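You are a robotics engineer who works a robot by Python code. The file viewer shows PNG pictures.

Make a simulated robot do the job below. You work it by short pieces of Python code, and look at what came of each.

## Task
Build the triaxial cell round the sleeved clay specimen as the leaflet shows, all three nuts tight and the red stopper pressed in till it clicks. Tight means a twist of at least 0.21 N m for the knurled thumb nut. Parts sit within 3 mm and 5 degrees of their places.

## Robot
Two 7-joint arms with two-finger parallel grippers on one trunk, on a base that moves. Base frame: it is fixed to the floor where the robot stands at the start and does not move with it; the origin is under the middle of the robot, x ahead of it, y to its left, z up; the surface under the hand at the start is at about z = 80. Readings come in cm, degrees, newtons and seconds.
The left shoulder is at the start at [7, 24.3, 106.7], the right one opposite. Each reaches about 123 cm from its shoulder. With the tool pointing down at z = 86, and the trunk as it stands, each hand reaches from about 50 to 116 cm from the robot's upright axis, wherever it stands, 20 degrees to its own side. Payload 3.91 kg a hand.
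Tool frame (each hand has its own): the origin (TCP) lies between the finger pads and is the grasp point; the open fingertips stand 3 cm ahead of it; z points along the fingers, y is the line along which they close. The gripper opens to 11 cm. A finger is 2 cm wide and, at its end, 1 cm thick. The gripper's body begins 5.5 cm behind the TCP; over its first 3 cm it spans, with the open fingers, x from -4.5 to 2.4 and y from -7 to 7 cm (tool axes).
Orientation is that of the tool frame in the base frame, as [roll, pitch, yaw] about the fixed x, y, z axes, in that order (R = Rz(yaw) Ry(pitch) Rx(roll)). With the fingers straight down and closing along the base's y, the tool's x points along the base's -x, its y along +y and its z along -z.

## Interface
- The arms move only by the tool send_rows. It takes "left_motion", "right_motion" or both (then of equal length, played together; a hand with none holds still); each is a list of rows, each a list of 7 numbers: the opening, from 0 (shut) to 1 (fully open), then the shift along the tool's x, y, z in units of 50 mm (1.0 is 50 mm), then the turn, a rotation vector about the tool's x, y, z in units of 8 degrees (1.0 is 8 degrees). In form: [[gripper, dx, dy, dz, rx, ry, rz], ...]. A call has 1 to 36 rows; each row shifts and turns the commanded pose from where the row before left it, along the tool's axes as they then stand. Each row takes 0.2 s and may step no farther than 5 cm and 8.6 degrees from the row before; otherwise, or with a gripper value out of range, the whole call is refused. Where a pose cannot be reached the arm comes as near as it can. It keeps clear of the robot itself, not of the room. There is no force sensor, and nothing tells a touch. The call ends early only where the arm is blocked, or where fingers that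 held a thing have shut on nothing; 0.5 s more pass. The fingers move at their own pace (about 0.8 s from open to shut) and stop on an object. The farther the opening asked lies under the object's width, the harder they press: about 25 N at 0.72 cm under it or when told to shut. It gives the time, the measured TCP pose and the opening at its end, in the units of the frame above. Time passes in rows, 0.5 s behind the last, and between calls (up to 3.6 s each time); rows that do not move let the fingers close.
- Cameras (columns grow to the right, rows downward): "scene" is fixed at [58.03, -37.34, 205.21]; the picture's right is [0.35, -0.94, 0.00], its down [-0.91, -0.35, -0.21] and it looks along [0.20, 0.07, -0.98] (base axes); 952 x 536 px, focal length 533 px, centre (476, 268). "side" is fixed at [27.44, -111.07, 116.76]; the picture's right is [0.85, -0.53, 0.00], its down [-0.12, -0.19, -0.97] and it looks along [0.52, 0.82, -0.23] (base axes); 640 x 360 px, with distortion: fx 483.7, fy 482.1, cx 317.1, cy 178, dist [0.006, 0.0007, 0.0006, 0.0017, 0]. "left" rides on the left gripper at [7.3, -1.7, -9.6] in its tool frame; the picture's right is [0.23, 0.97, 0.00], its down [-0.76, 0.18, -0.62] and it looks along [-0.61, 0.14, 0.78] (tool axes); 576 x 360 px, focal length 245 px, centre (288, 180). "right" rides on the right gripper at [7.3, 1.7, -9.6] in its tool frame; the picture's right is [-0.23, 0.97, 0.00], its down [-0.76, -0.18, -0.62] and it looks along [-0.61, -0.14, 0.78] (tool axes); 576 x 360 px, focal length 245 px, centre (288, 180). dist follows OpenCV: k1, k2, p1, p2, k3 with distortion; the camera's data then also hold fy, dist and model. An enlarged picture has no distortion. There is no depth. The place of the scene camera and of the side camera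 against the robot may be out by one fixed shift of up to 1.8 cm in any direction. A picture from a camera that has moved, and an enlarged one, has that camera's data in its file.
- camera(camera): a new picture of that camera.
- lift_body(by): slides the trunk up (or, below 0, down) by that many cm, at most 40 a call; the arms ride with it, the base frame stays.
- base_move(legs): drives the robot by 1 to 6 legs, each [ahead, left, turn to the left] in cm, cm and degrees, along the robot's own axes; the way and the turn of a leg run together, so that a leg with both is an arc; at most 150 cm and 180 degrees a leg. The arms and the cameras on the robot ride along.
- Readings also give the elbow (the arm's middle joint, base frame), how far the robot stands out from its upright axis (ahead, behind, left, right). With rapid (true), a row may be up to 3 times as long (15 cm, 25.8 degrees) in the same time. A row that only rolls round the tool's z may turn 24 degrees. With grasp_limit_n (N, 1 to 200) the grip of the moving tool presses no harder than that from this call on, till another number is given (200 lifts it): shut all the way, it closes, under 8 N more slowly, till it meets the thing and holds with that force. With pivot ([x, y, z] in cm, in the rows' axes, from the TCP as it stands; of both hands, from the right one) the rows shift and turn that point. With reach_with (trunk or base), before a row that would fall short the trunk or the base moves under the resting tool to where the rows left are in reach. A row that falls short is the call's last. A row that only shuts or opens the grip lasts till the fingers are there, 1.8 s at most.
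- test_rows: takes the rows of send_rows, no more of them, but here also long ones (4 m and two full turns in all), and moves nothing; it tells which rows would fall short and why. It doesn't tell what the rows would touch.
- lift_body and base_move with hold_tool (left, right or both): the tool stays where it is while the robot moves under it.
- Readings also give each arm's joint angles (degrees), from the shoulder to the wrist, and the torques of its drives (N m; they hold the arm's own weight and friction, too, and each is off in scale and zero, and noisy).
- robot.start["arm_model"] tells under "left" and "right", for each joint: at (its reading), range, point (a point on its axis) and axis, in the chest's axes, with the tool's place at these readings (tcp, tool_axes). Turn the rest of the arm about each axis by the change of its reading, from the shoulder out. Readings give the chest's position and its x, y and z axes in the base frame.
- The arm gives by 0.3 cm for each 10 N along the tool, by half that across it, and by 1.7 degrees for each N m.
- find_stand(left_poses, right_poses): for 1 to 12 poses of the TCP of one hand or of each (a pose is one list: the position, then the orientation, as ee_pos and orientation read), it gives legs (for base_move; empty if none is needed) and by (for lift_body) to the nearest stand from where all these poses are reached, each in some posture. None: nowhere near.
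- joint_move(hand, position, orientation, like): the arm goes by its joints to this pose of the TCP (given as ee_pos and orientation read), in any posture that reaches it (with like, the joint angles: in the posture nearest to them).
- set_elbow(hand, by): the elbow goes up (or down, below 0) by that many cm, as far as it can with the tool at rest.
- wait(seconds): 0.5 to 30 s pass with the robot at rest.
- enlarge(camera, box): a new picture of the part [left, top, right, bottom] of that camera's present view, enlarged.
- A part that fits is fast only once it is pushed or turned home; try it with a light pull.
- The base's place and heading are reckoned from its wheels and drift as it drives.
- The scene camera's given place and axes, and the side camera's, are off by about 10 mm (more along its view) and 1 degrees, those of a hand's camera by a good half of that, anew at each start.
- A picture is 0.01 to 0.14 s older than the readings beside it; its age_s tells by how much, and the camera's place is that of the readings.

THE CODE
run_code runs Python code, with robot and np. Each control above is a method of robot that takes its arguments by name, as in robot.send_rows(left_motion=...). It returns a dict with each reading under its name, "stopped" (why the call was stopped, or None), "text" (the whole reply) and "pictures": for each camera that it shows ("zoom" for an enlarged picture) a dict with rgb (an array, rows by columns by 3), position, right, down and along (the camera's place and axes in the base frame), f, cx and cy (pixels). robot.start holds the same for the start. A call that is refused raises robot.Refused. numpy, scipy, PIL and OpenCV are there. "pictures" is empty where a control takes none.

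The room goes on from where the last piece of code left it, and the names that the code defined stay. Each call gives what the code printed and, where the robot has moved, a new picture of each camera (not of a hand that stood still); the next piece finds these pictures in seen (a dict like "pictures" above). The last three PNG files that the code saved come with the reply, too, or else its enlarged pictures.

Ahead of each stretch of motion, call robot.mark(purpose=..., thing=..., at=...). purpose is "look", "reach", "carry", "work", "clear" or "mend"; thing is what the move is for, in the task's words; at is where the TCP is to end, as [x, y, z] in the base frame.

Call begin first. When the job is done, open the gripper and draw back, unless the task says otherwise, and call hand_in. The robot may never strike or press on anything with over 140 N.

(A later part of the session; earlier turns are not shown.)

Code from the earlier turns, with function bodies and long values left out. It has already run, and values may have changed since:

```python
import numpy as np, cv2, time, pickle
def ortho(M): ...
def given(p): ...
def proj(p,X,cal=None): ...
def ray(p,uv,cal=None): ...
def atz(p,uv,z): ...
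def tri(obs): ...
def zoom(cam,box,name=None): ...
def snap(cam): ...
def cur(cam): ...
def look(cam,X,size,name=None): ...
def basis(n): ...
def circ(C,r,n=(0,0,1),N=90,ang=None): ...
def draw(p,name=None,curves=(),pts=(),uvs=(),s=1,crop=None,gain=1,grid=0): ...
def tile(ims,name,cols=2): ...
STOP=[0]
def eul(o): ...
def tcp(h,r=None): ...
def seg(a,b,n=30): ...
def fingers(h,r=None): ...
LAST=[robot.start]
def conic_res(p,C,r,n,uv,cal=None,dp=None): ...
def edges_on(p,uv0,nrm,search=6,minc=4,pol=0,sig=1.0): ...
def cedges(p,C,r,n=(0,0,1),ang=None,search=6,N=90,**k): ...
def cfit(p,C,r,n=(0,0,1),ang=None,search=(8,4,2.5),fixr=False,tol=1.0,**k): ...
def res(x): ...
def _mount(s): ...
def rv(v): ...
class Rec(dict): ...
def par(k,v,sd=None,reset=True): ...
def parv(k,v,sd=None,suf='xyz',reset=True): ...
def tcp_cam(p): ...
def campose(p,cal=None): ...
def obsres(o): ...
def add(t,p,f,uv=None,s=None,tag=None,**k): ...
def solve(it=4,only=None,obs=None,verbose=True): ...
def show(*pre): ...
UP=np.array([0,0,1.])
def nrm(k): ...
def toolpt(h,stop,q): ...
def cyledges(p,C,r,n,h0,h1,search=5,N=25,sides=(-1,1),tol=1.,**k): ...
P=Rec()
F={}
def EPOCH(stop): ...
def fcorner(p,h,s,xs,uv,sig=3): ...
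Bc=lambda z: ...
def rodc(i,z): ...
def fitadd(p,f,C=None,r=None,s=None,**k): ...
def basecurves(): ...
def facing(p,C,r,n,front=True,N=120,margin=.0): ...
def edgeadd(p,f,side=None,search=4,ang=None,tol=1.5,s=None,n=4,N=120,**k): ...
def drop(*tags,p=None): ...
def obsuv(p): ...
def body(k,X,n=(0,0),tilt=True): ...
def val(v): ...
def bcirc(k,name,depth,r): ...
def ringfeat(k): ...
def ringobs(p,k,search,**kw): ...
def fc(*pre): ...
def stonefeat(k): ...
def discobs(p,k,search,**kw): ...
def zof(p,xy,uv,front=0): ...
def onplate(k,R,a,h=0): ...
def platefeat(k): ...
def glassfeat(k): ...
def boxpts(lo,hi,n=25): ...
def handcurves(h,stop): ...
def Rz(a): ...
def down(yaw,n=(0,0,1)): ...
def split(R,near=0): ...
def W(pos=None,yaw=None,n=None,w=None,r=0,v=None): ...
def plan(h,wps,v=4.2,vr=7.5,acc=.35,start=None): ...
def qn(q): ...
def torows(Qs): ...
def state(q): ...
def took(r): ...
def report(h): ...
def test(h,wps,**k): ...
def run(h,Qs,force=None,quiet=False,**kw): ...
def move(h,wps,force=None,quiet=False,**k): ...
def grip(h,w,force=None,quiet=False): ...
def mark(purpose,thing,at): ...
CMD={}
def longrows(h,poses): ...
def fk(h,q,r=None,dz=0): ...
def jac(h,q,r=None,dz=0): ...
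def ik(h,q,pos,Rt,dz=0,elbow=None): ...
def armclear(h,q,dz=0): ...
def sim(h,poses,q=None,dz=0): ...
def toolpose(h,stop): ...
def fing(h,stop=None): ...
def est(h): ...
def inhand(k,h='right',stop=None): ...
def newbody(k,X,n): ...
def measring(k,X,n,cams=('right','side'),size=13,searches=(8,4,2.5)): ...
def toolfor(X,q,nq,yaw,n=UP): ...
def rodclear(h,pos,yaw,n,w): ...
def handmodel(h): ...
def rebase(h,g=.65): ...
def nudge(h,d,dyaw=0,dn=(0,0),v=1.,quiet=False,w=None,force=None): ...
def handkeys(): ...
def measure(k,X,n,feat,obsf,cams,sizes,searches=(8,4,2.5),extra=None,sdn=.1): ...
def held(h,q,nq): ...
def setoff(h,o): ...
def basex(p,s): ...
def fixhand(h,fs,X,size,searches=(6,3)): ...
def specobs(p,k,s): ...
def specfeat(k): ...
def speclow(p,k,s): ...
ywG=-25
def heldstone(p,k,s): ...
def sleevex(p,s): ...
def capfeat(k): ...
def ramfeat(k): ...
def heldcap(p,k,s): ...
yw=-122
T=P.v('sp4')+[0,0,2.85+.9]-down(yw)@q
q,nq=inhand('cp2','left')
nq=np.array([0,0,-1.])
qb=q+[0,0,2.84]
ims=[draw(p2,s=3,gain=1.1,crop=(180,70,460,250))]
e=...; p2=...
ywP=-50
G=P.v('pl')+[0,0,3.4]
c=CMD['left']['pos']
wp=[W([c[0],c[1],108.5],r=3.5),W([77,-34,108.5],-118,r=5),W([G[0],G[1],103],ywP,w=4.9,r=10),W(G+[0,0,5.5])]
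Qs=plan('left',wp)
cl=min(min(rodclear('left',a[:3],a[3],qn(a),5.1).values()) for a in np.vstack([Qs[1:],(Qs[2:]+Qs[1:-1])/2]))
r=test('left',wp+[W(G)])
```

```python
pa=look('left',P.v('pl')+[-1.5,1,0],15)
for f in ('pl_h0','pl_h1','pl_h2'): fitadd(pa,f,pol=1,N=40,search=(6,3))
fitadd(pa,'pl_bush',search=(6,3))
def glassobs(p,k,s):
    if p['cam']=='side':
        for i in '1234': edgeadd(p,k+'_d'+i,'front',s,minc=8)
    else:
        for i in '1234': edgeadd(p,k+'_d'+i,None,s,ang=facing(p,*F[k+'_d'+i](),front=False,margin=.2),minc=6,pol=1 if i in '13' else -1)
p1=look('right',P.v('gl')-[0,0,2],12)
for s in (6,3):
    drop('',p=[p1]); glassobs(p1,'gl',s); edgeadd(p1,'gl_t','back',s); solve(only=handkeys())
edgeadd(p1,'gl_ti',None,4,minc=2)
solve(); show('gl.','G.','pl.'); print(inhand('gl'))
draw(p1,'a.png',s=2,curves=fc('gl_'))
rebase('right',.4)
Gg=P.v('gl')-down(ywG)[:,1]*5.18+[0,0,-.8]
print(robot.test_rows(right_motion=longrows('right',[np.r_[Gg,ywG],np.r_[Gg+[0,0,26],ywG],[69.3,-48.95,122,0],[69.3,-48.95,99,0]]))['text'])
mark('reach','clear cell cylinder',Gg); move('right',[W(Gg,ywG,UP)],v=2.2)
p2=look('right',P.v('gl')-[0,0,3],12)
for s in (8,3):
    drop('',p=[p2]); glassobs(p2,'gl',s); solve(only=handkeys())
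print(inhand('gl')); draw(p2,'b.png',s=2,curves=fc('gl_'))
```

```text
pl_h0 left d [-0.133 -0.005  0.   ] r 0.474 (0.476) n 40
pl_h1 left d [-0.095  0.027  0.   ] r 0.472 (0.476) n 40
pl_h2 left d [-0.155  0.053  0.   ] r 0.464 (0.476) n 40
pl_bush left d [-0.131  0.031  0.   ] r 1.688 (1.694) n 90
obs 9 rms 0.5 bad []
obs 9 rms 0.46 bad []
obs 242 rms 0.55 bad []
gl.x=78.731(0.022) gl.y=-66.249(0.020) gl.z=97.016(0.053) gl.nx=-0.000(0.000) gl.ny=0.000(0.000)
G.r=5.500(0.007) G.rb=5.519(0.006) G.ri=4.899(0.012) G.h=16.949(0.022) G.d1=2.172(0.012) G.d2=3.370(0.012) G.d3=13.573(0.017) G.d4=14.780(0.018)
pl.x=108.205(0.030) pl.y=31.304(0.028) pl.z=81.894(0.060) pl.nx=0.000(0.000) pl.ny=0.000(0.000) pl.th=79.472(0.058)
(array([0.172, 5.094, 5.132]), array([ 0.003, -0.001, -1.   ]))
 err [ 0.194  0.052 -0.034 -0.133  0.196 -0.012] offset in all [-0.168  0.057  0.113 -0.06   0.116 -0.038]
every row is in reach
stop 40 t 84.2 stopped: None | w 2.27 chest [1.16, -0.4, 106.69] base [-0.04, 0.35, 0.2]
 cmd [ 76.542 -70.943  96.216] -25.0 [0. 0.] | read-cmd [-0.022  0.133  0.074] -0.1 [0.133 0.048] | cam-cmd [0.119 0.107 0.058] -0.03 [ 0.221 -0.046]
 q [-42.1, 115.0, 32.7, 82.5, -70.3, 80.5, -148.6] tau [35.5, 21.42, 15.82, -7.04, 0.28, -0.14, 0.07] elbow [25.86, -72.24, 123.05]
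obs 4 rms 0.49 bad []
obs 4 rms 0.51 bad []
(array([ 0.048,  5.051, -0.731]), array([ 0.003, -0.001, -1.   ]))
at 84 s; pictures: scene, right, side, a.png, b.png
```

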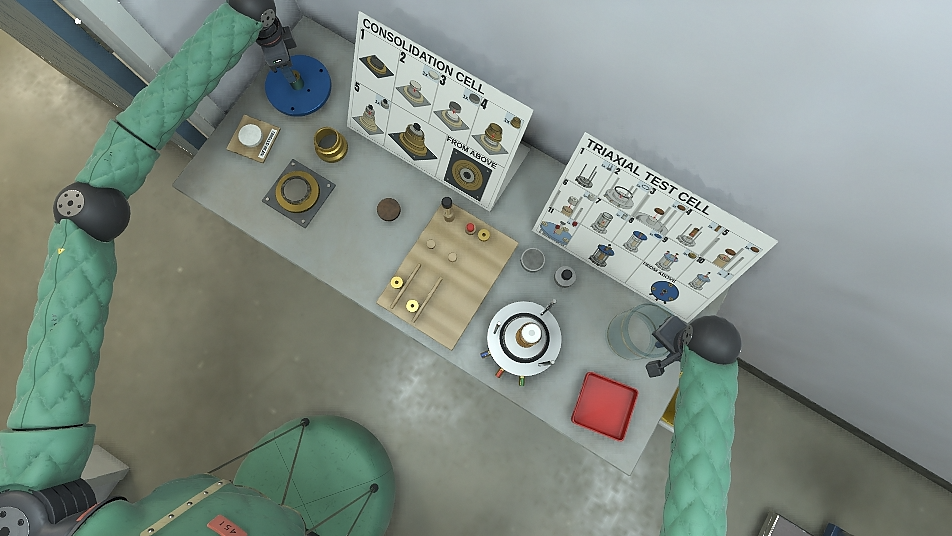

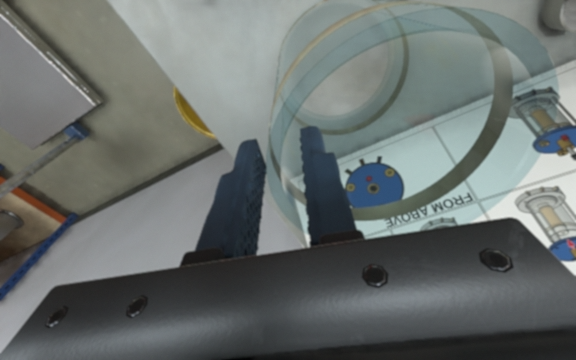

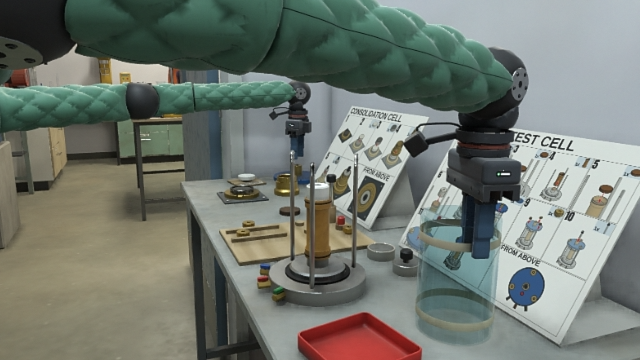

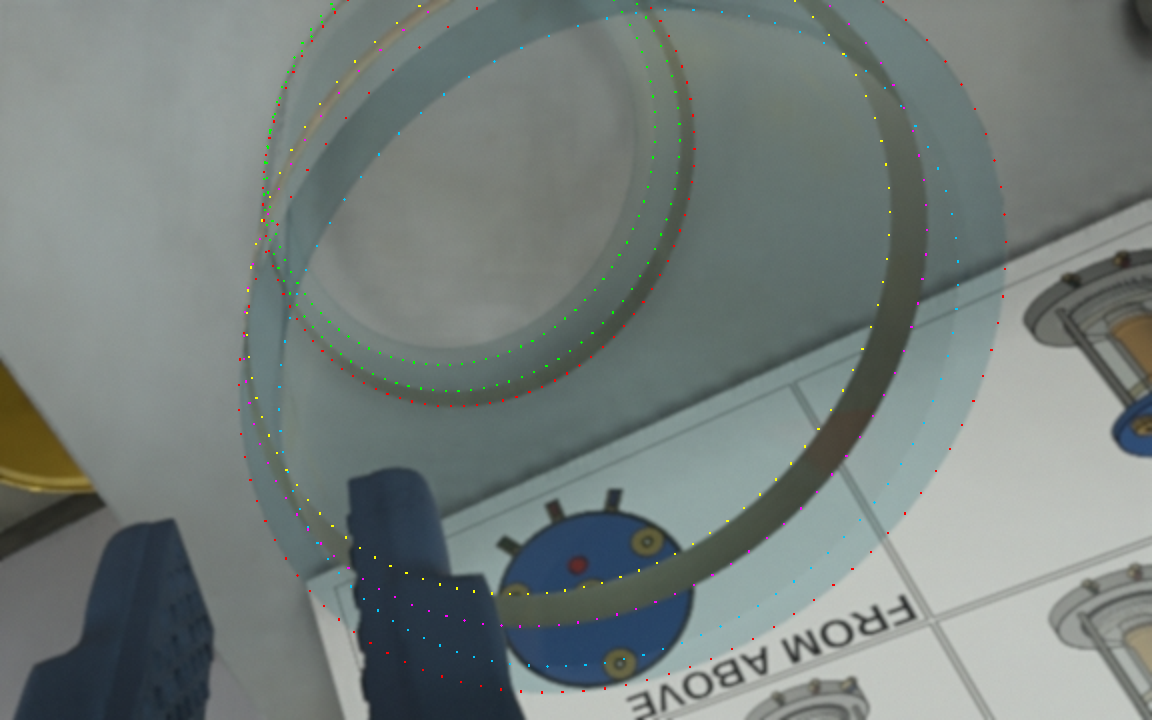

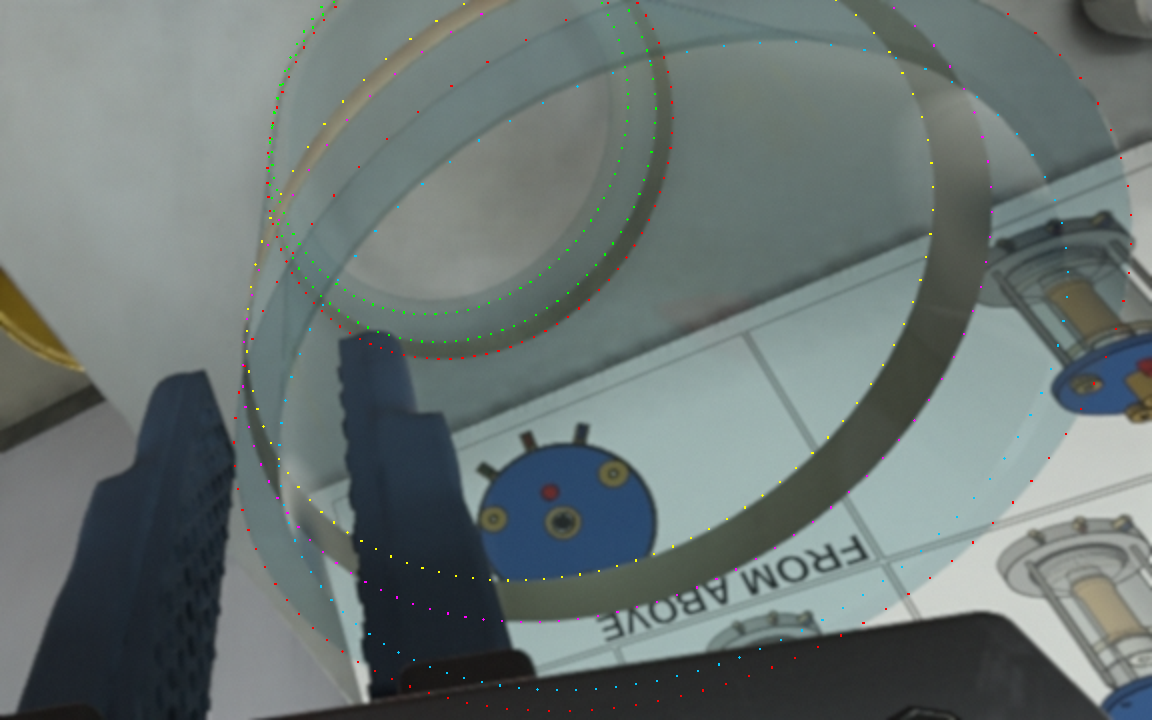

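```python
grip('right',0,force=30)
ps=measure('g1',P.v('gl'),UP,glassfeat,glassobs,(look('right',P.v('gl')-[0,0,3],12),look('side',P.v('gl')-[0,0,8.5],21)),(0,0),sdn=.02); q,nq=inhand('g1'); print(q,nq)
yw=0; c=CMD['right']['pos']; T=Bc(105+17)-down(yw)@q
wp=[W(c+[0,0,3],v=1.5,r=1),W([c[0]-.5,c[1]+1.5,T[2]+1.5],-18,r=10),W(T+[0,0,1.5],yw,r=1.5),W(T)]
r=test('right',wp,v=3.4)
if 'every row' in r['text'] and LAST[0]['right_width']>.3:
    mark('carry','clear cell cylinder',T-[0,0,22.2]); move('right',wp,v=3.4)
    X,n=held('right',q,nq)
    ps=measure('g2',X,n,glassfeat,glassobs,(look('right',X-[0,0,3],12),look('side',X-[0,0,9.5],23)),(0,0),sdn=.02,searches=(10,5,2.5)); print(inhand('g2'),F['g2_b']()[0]-Bc(0))
    tile([draw(p,s=1.5,curves=fc('g2_')) for p in ps],'a.png')
```

```text
stop 41 t 85.5 stopped: None | w 0.59 chest [1.18, -0.42, 106.69] base [-0.04, 0.35, 0.2]
 cmd [ 76.542 -70.943  96.216] -25.0 [0. 0.] | read-cmd [-0.092  0.143 -0.026] -0.2 [-0.048  0.133] | cam-cmd [ 0.049  0.11  -0.005] -0.03 [0.045 0.063]
 q [-41.9, 114.8, 32.6, 82.7, -70.5, 80.3, -148.5] tau [38.34, 23.62, 17.18, -7.71, 0.22, 0.0, 0.04] elbow [25.59, -72.48, 122.99]
obs 8 rms 0.58 bad []
g1.x=78.815(0.050) g1.y=-66.182(0.042) g1.z=97.017(0.030) g1.nx=0.002(0.002) g1.ny=0.002(0.002)
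[-0.028  5.17  -0.786] [-0.001  0.001 -1.   ]
18 rows: every row is in reach
stop 42 t 89.5 stopped: None | w 0.59 chest [1.09, -0.3, 106.51] base [-0.04, 0.35, 0.2]
 cmd [ 69.275 -48.923 121.214] 0.0 [0. 0.] | read-cmd [-0.065  0.103 -0.084] 0.2 [0.1 0.1] | cam-cmd [-0.199 -0.014 -0.082] 0.16 [0.081 0.093]
 q [-25.3, 121.7, 41.8, 98.2, -60.4, 96.7, -152.1] tau [34.01, 21.05, 16.2, -10.37, 0.44, 0.02, -0.04] elbow [22.61, -68.85, 132.97]
obs 8 rms 0.64 bad []
g2.x=69.173(0.037) g2.y=-43.689(0.044) g2.z=121.982(0.008) g2.nx=0.004(0.002) g2.ny=0.004(0.002)
(array([-0.024,  5.164, -0.796]), array([-0.002,  0.002, -1.   ])) [ -0.192   0.003 105.033]
at 90 s; pictures: scene, right, side, a.png
```

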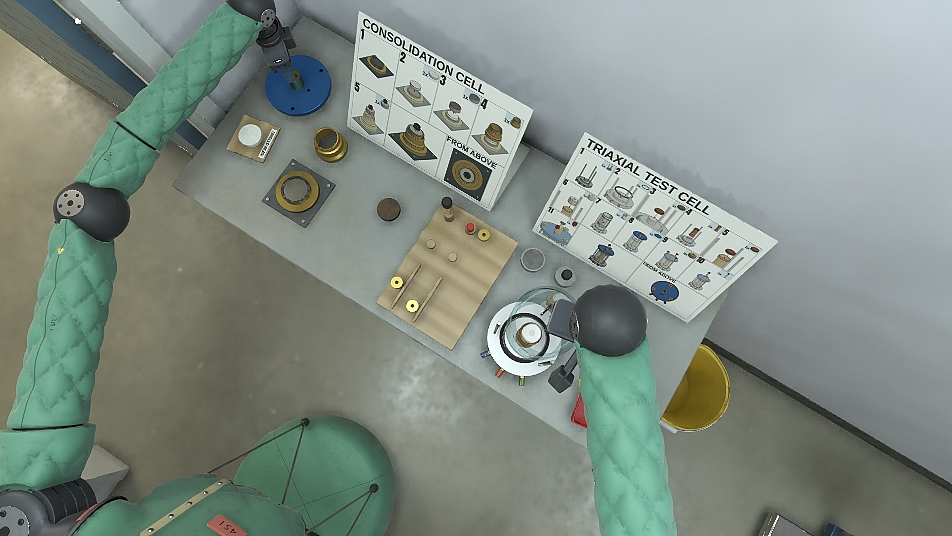

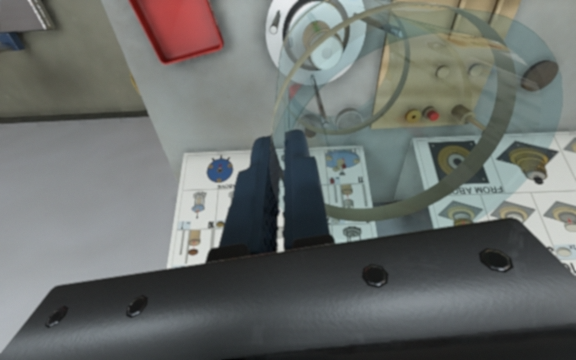

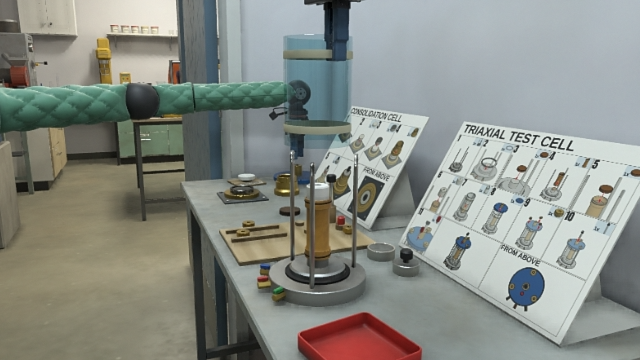

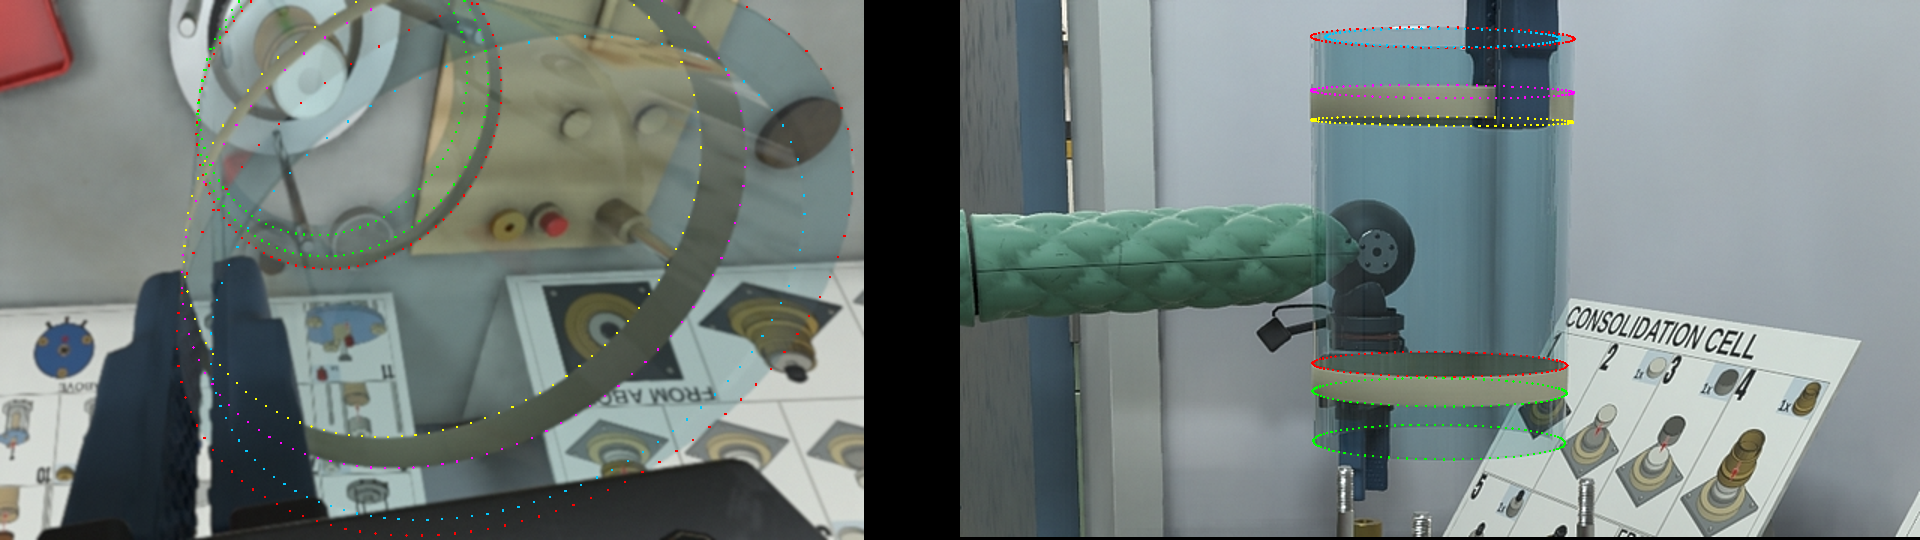

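```python
q,nq=inhand('g2'); drop('g1','g2'); qb=q-nq*P['G.h']
c=CMD['right']['pos']
move('right',[W(c+[.1,0,-20.4])],v=2.8)
X,n=held('right',q,nq)
def glassx(p,s):
    if p['cam']=='right':
        edgeadd(p,'b1',None,min(s,5)); edgeadd(p,'b2',None,min(s,5)); edgeadd(p,'cp3_t','back',s)
ps=measure('g3',X,n,glassfeat,glassobs,(look('right',X-[0,0,3],12),look('side',X-[0,0,16],10),look('side',X-[0,0,2],10)),(0,0,0),sdn=.01,searches=(8,4,2.5),extra=glassx); print(inhand('g3'),F['g3_b']()[0]-Bc(P['B.z2']), held('right',qb,nq)[0]-Bc(P['B.z2']))
tile([draw(p,s=1.5,curves=fc('g3_','b1','b2')) for p in ps],'a.png')
```

```text
stop 43 t 92.0 stopped: None | w 0.59 chest [0.99, -0.25, 106.76] base [-0.04, 0.35, 0.2]
 cmd [ 69.375 -48.923 100.814] 0.0 [0. 0.] | read-cmd [0.055 0.043 0.176] 0.1 [0.1 0.1] | cam-cmd [ 0.125 -0.031  0.062] 0.12 [0.05  0.101]
 q [-34.8, 115.9, 36.5, 108.0, -70.8, 82.1, -148.1] tau [35.32, 20.25, 16.61, -8.21, 0.38, -0.04, 0.01] elbow [24.27, -71.93, 126.29]
obs 11 rms 0.64 bad []
g3.x=69.368(0.023) g3.y=-43.758(0.032) g3.z=101.673(0.015) g3.nx=0.001(0.001) g3.ny=0.002(0.002)
(array([ 0.003,  5.147, -0.802]), array([-0.   ,  0.001, -1.   ])) [ 0.042 -0.043  0.899] [ 0.04  -0.047  0.893]
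at 92 s; pictures: scene, right, side, a.png
```

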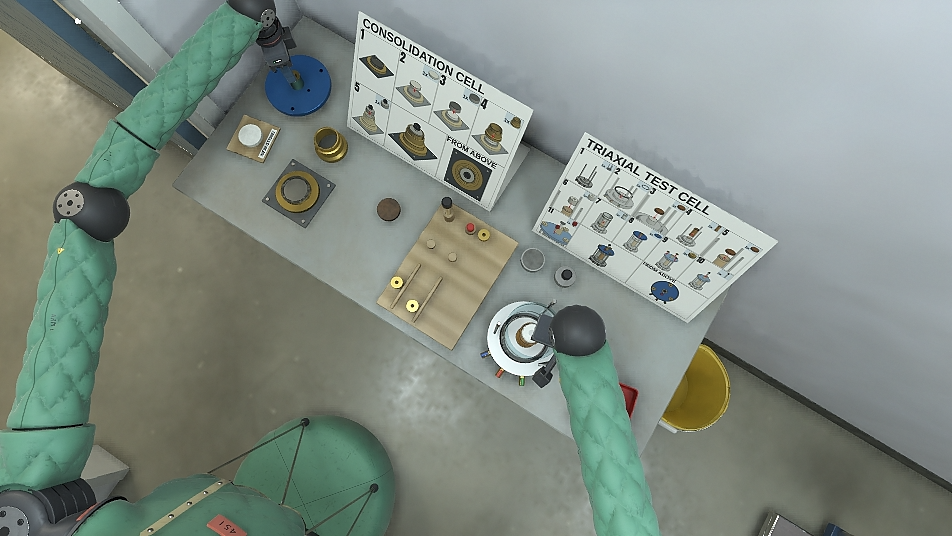

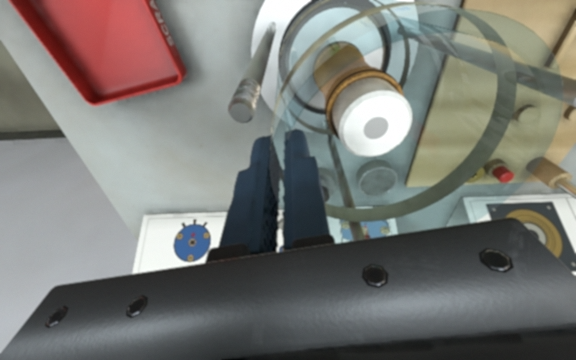

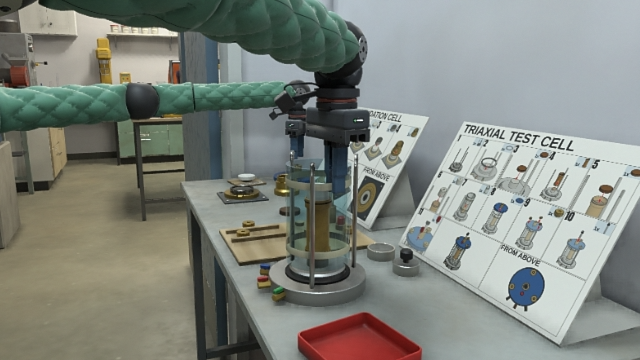

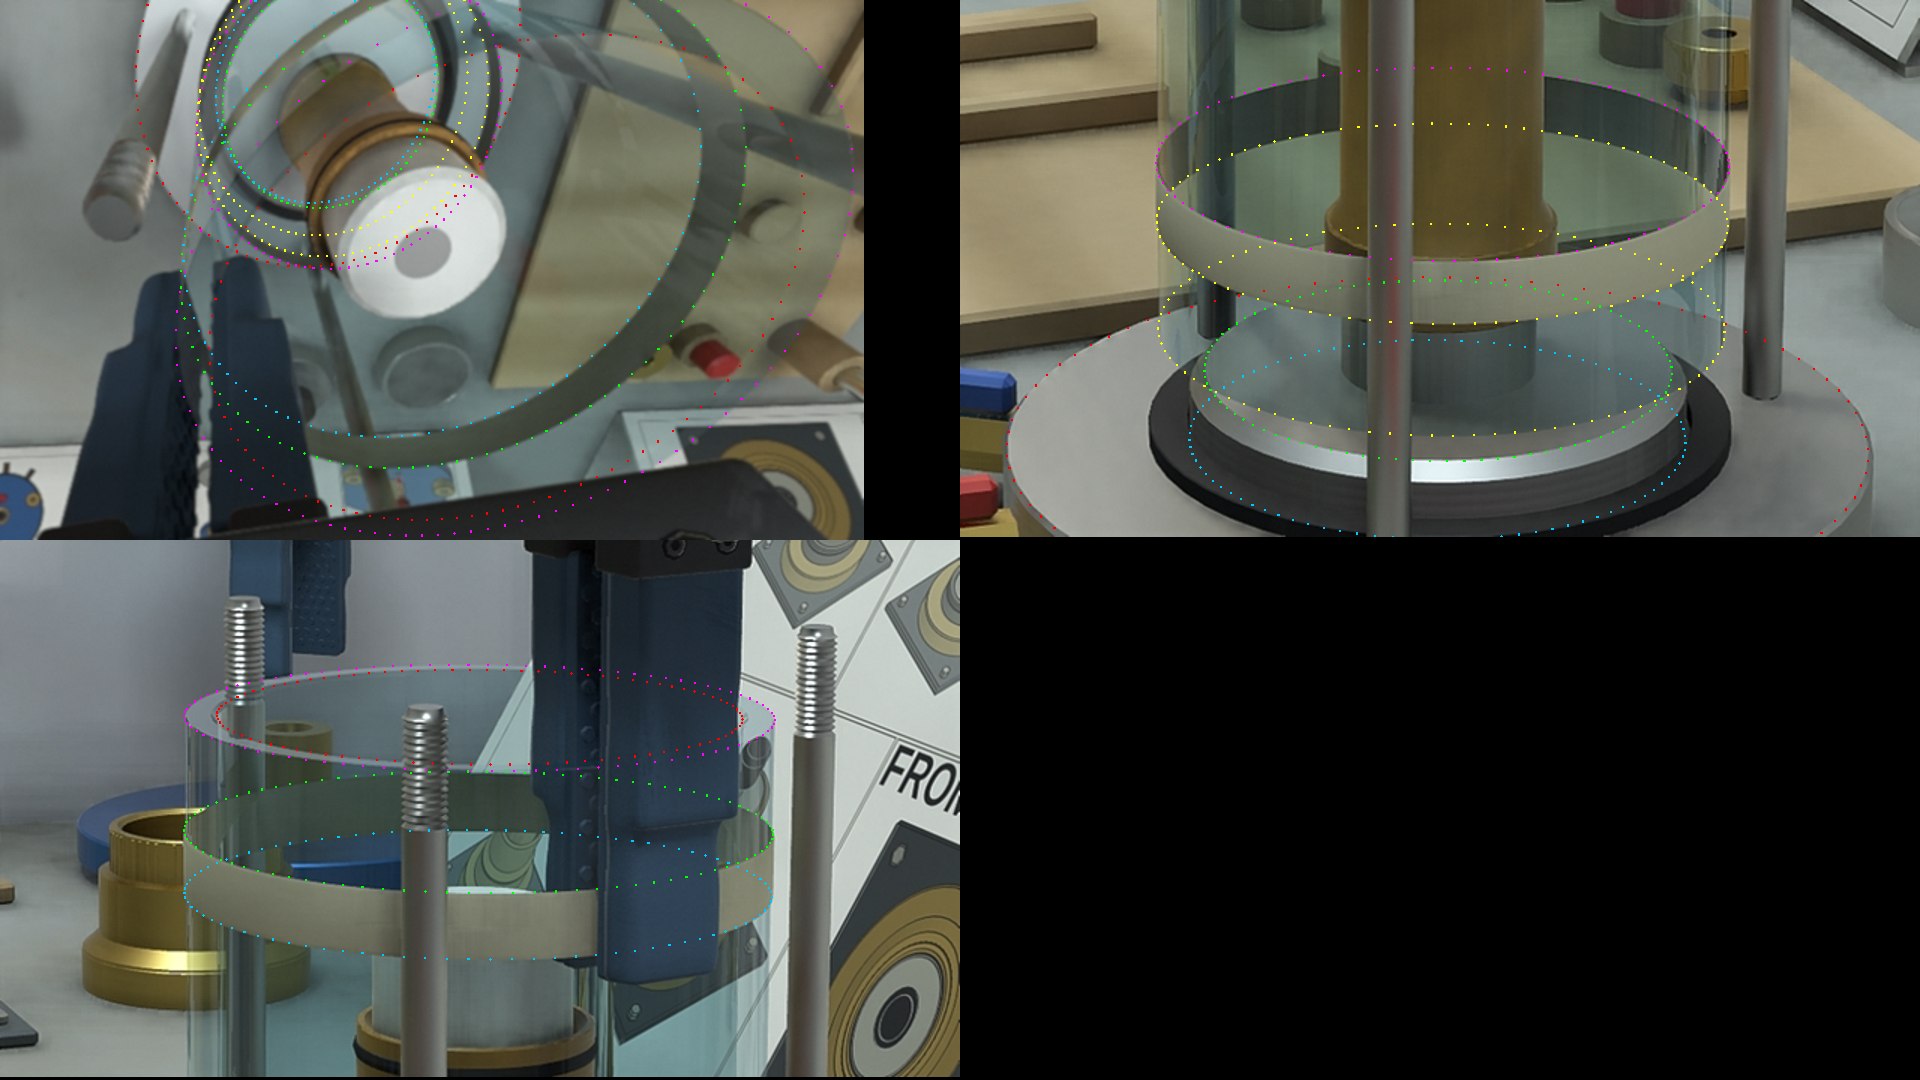

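```python
q,nq=inhand('g3'); drop('',p=ps)
nudge('right',[-.03,.03,-1.9],v=.45)
X,n=held('right',q,nq)
ps=measure('g4',X,n,glassfeat,glassobs,(look('right',X-[0,0,3],12),look('side',X-[0,0,16],10),look('side',X-[0,0,2],10)),(0,0,0),sdn=.01,searches=(8,4,2.5),extra=glassx); print(inhand('g4'),F['g4_b']()[0]-Bc(P['B.z1']))
tile([draw(p,s=1.5,curves=fc('g4_b','b1')) for p in ps[:2]],'a.png')
```

```text
stop 44 t 94.3 stopped: None | w 0.59 chest [0.94, -0.24, 106.77] base [-0.04, 0.35, 0.2]
 cmd [ 69.345 -48.893  98.914] 0.0 [0. 0.] | read-cmd [-0.145  0.063  0.046] 0.2 [0.2   0.001] | cam-cmd [-0.033 -0.055  0.001] 0.15 [ 0.104 -0.029]
 q [-35.9, 115.7, 35.8, 108.5, -71.6, 80.6, -147.9] tau [32.91, 20.02, 16.66, -7.05, 0.32, -0.53, 0.09] elbow [24.23, -71.81, 125.81]
obs 11 rms 0.62 bad []
g4.x=69.294(0.023) g4.y=-43.758(0.032) g4.z=99.826(0.016) g4.nx=0.003(0.001) g4.ny=0.000(0.002)
(array([-0.011,  5.148, -0.817]), array([-0.002,  0.001, -1.   ])) [-0.067 -0.013  0.475]
at 94 s; pictures: scene, right, side, a.png
```

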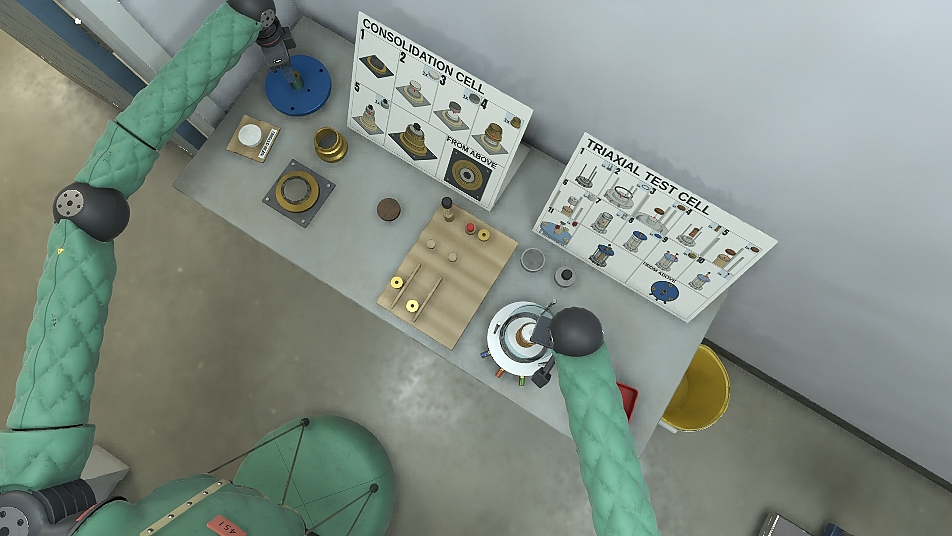

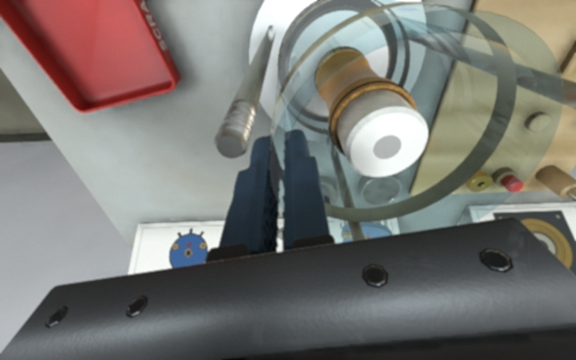

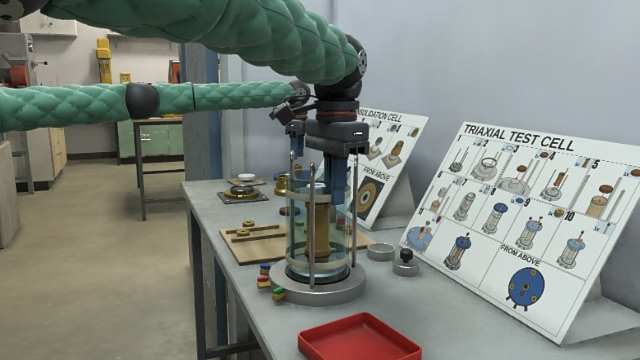

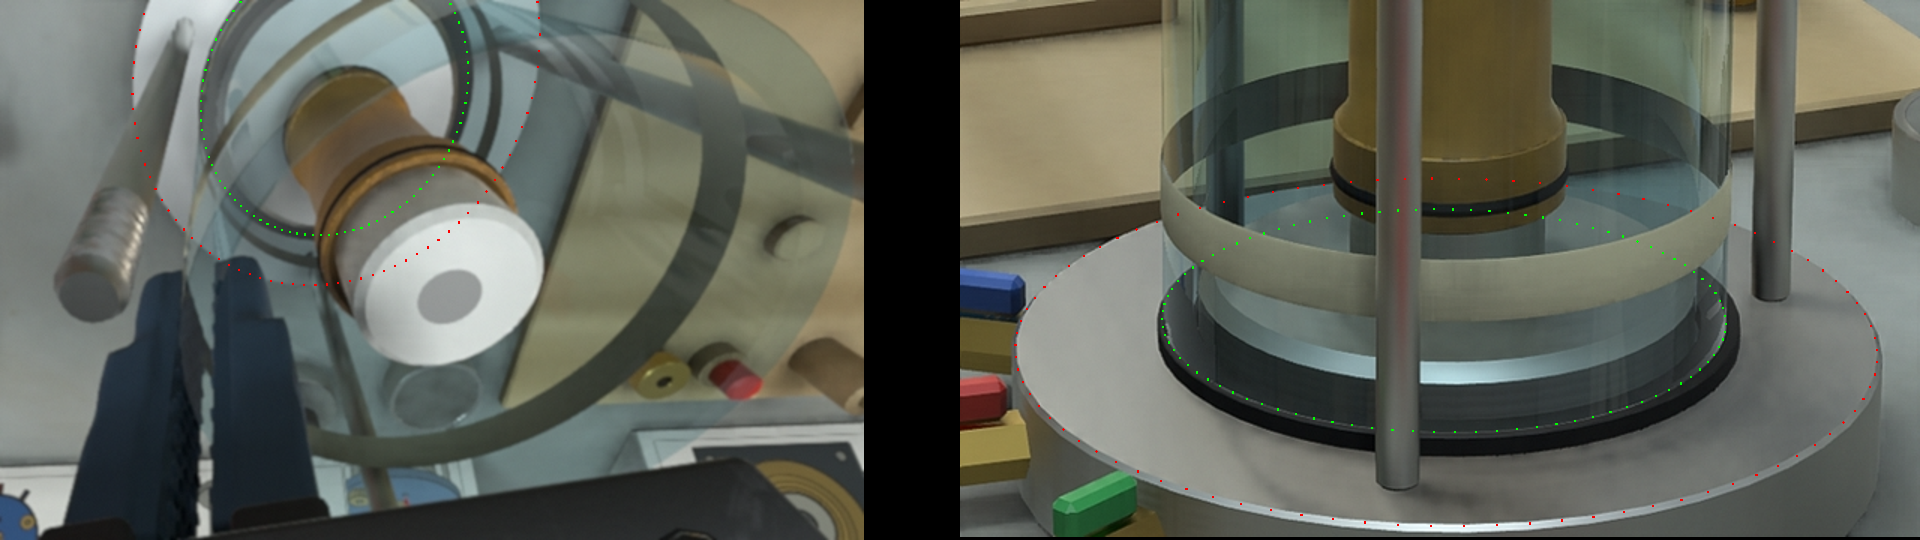

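```python
drop('',p=ps)
c=CMD['right']['pos']; park=np.array([71,-72,110.])
wp=[W([c[0],c[1],110],r=3.5),W(park,-12)]
r=test('right',wp)
if 'every row' in r['text']:
    mark('clear','clear cell cylinder',park); grip('right',1.9,quiet=True); move('right',wp)
    X=Bc(99.8)
    def gobs(p,k,s):
        glassobs(p,k,s) if p['cam']=='side' else (edgeadd(p,k+'_t','back',s),edgeadd(p,k+'_ti','back',s))
    ps=measure('g5',X,UP,glassfeat,gobs,(look('scene',X,20),look('side',X-[0,0,16],10),look('side',X-[0,0,1],10)),(0,0,0),sdn=.002,searches=(4,2.5)); print(P.v('g5')-Bc(P['B.z1']))
    for i in range(3): fitadd(ps[0],'rtc%d'%i,search=(3,2),N=40,pol=-1)
    tile([draw(p,s=1,curves=fc('g5_t','b1','rtc')) for p in ps[::2]],'a.png')
    p1=look('left',P.v('pl')+[-1.5,1,0],15)
    for f in ('pl_h0','pl_h1','pl_h2'): edgeadd(p1,f,None,5,pol=1)
    edgeadd(p1,'pl_bush',None,5); solve(only=handkeys()); rebase('left',.5)
    G=P.v('pl')+[0,0,3.45]; mark('reach','blue top plate',G); move('left',[W(G,ywP,UP)],v=2.2)
    p1=look('left',P.v('pl')+[-1.5,1,0],13)
    for s in (9,3):
        drop('',p=[p1])
        for f in ('pl_h0','pl_h1'): edgeadd(p1,f,None,s,pol=1)
        edgeadd(p1,'pl_bush',None,s); solve(only=handkeys())
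    print(inhand('pl','left')); draw(p1,'b.png',s=1.5,curves=fc('pl_'))
```

```text
12 rows: every row is in reach
stop 46 t 98.1 stopped: None | w 1.91 chest [1.06, -0.33, 106.49] base [-0.04, 0.35, 0.2]
 cmd [ 71. -72. 110.] -12.0 [0. 0.] | read-cmd [ 0.06 -0.15 -0.2 ] 0.2 [-0.335 -0.134] | cam-cmd [-0.178 -0.142 -0.198] 0.14 [-0.197 -0.209]
 q [-28.9, 111.0, 34.7, 84.7, -72.2, 94.7, -161.5] tau [30.25, 27.91, 15.51, -6.37, 0.11, -0.07, 0.06] elbow [20.06, -74.1, 123.97]
obs 6 rms 0.74 bad []
g5.x=69.247(0.009) g5.y=-43.761(0.010) g5.z=99.807(0.006) g5.nx=-0.000(0.001) g5.ny=-0.001(0.001)
[-0.056 -0.008 17.405]
rtc0 scene d [0.002 0.004 0.   ] r 0.300 (0.303) n 40
rtc1 scene d [-0.003  0.005  0.   ] r 0.298 (0.303) n 40
rtc2 scene d [-0.001  0.002  0.   ] r 0.299 (0.303) n 40
obs 4 rms 0.33 bad []
 err [ 0.12   0.053  0.115 -0.02   0.182 -0.16 ] offset in all [ 0.027  0.143  0.139  0.001  0.183 -0.111]
stop 47 t 99.7 stopped: None | w 4.98 chest [1.07, -0.35, 106.49] base [-0.04, 0.35, 0.2]
 cmd [108.205  31.304  85.344] -50.0 [0. 0.] | read-cmd [ 0.185 -0.204  0.146] -0.1 [-0.282  0.025] | cam-cmd [ 0.192 -0.175  0.11 ] 0.01 [-0.276  0.063]
 q [88.4, 23.0, -87.2, 39.4, 87.4, -89.3, -33.7] tau [86.03, 0.46, 18.26, 0.57, 0.06, -1.17, 0.11] elbow [57.99, 41.99, 105.17]
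obs 3 rms 0.46 bad []
obs 3 rms 0.47 bad []
(array([0.248, 0.031, 3.492]), array([-0.004,  0.003, -1.   ]))
at 100 s; pictures: scene, right, left, side, a.png, b.png
```

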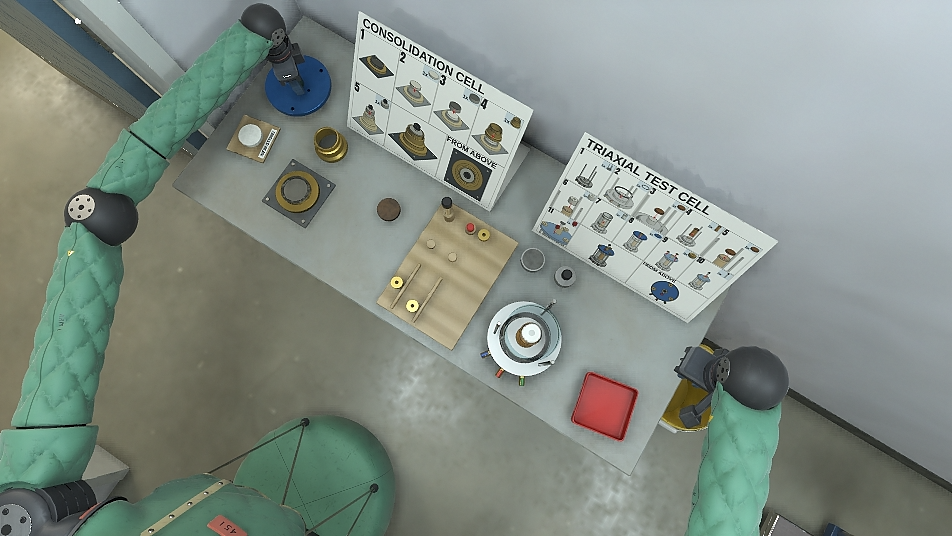

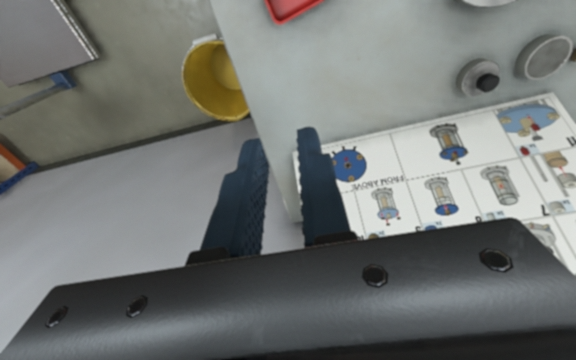

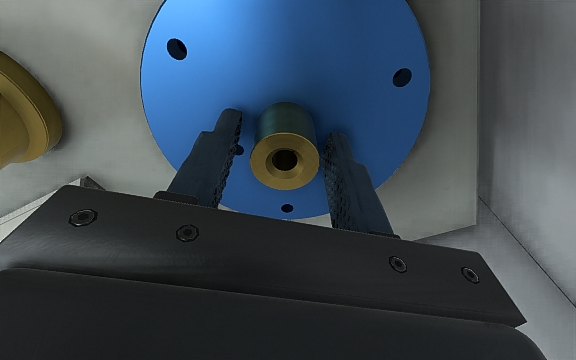

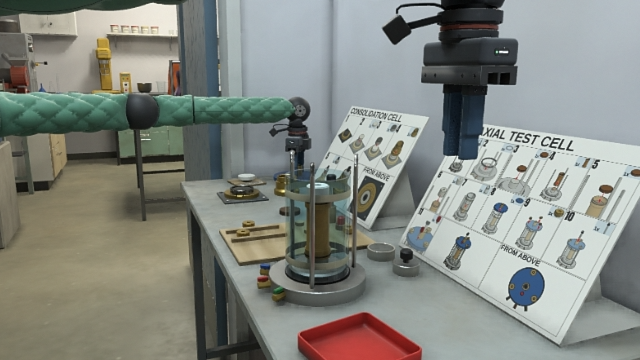

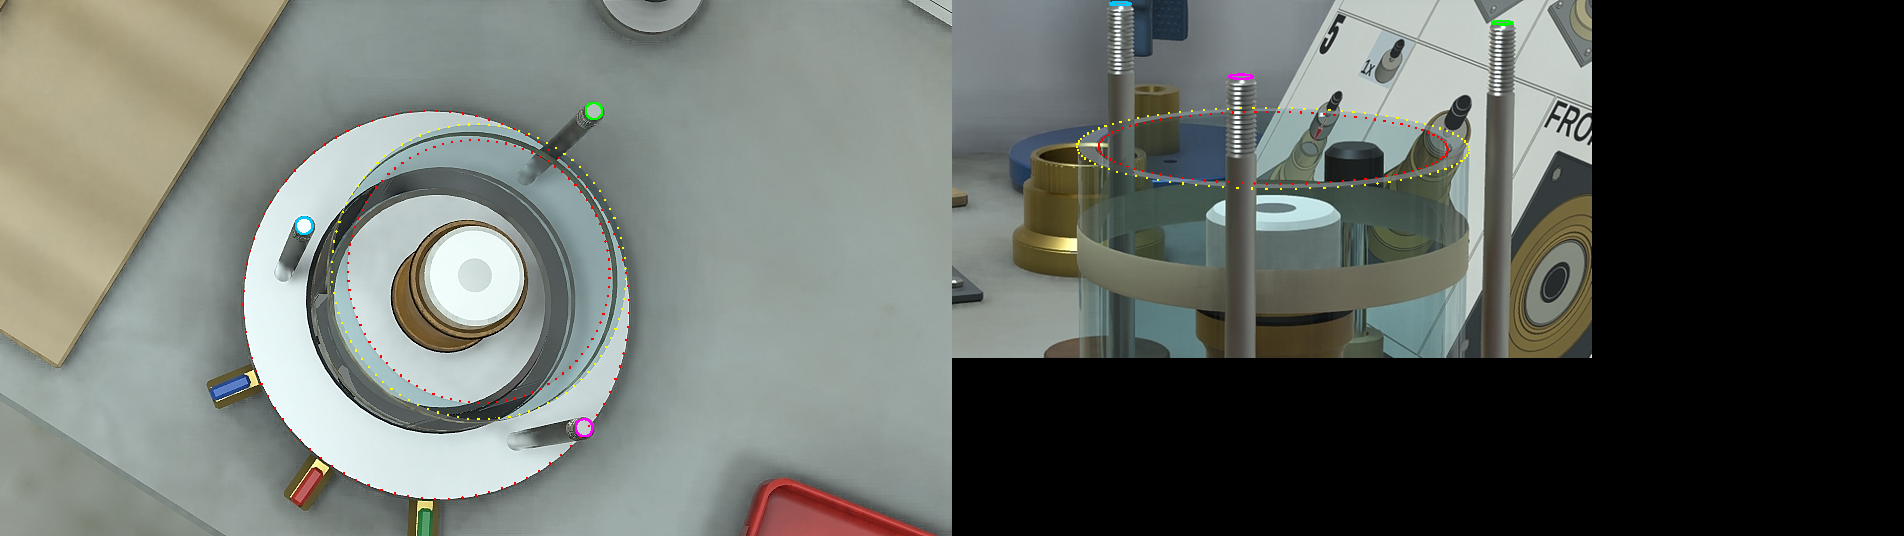

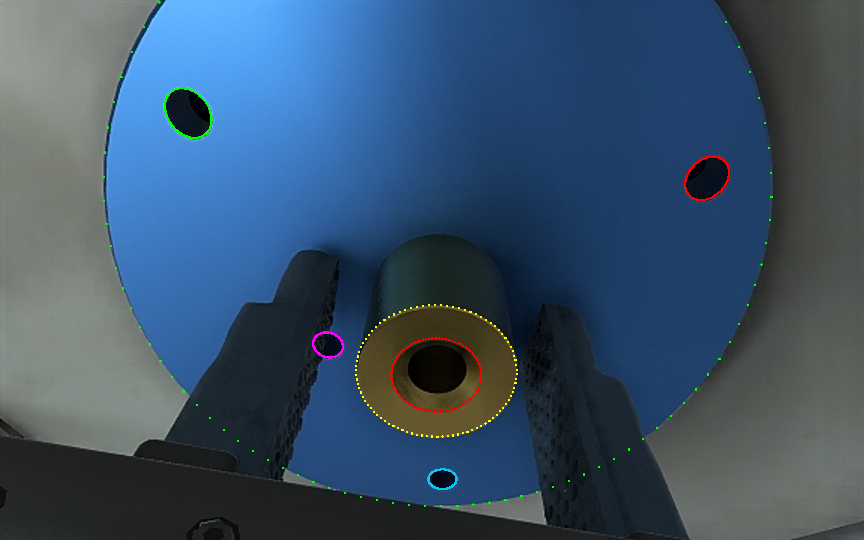

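```python
grip('left',0,force=40)
def newplate(th):
    def f(k): par(k+'.th',th,3); platefeat(k); bcirc(k,'_lo','PL.t','PL.R'); bcirc(k,'_hi',.08,'PL.R')
    return f
par('PL.R',8.2,.03); par('PL.t',1.35,.1)
def plateobs(p,k,s):
    if p['cam']=='left':
        for f in ('_h0','_h1','_h2'): edgeadd(p,k+f,None,s,pol=1,N=60)
        edgeadd(p,k+'_bush',None,s)
    elif p['cam']=='side':
        edgeadd(p,k+'_lo','front',s); edgeadd(p,k+'_t','back',s)
    else:
        edgeadd(p,k+'_hi','back',s,pol=1,minc=10); edgeadd(p,k+'_lo','front',s,pol=1,minc=10)
def plyaw(k,h='left'):
    t,R=toolpose(h,STOP[0]); v=R.T@(onplate(k,1,0)-P.v(k)); return np.degrees(np.arctan2(v[1],-v[0]))
ps=measure('pl1',P.v('pl'),UP,newplate(P['pl.th']),plateobs,(look('left',P.v('pl')+[-1.5,1,0],13),),(0,),sdn=.01); q,nq=inhand('pl1','left'); th=plyaw('pl1'); print(q,nq,th)
yw=P['B.th']-th; c=CMD['left']['pos']; T=Bc(105.7)-down(yw)@q
wp=[W(c+[0,0,3],v=1.3,r=1),W([c[0]-2,c[1]-1.5,110],-60,r=10),W(T+[0,0,2.8],yw,r=2.5),W(T)]
r=test('left',wp,v=3.8,acc=.25); print(yw,T)
Qs=plan('left',wp,v=3.8,acc=.25); print(Qs[:14,:4])
```

```text
stop 48 t 100.2 stopped: None | w 3.26 chest [1.08, -0.32, 106.49] base [-0.04, 0.35, 0.2]
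 cmd [108.205  31.304  85.344] -50.0 [0. 0.] | read-cmd [ 0.055 -0.204 -0.044] 0.1 [-0.064  0.076] | cam-cmd [ 0.159 -0.26   0.038] 0.14 [-0.081  0.047]
 q [88.4, 22.9, -87.2, 39.2, 87.3, -89.5, -33.7] tau [87.54, -1.85, 18.23, 5.33, 0.82, -1.4, 0.42] elbow [58.35, 41.91, 105.24]
obs 4 rms 0.53 bad []
pl1.x=108.210(0.046) pl1.y=31.206(0.046) pl1.z=81.908(0.048) pl1.nx=0.002(0.003) pl1.ny=0.003(0.003) pl1.th=79.415(0.112)
[0.173 0.006 3.433] [-0.001  0.004 -1.   ] 129.28059258137935
34 rows: every row is in reach
-143.96225936100925 [ 69.16  -43.85  109.133]
[[108.205  31.304  85.344 -50.   ]
 [108.205  31.304  85.799 -50.   ]
 [108.205  31.304  87.    -50.   ]
 [108.173  31.281  88.513 -50.157]
 [107.97   31.128  90.891 -51.176]
 [107.667  30.901  94.169 -52.69 ]
 [107.326  30.645  97.864 -54.396]
 [106.958  30.336 101.551 -56.16 ]
 [106.275  29.376 105.066 -58.591]
 [105.105  27.375 107.939 -61.955]
 [103.556  24.479 109.636 -65.877]
 [101.887  21.219 110.221 -69.786]
 [100.216  17.897 110.312 -73.574]
 [ 98.545  14.575 110.4   -77.361]]
at 100 s; pictures: scene, left, side, 361_zoom.png
```

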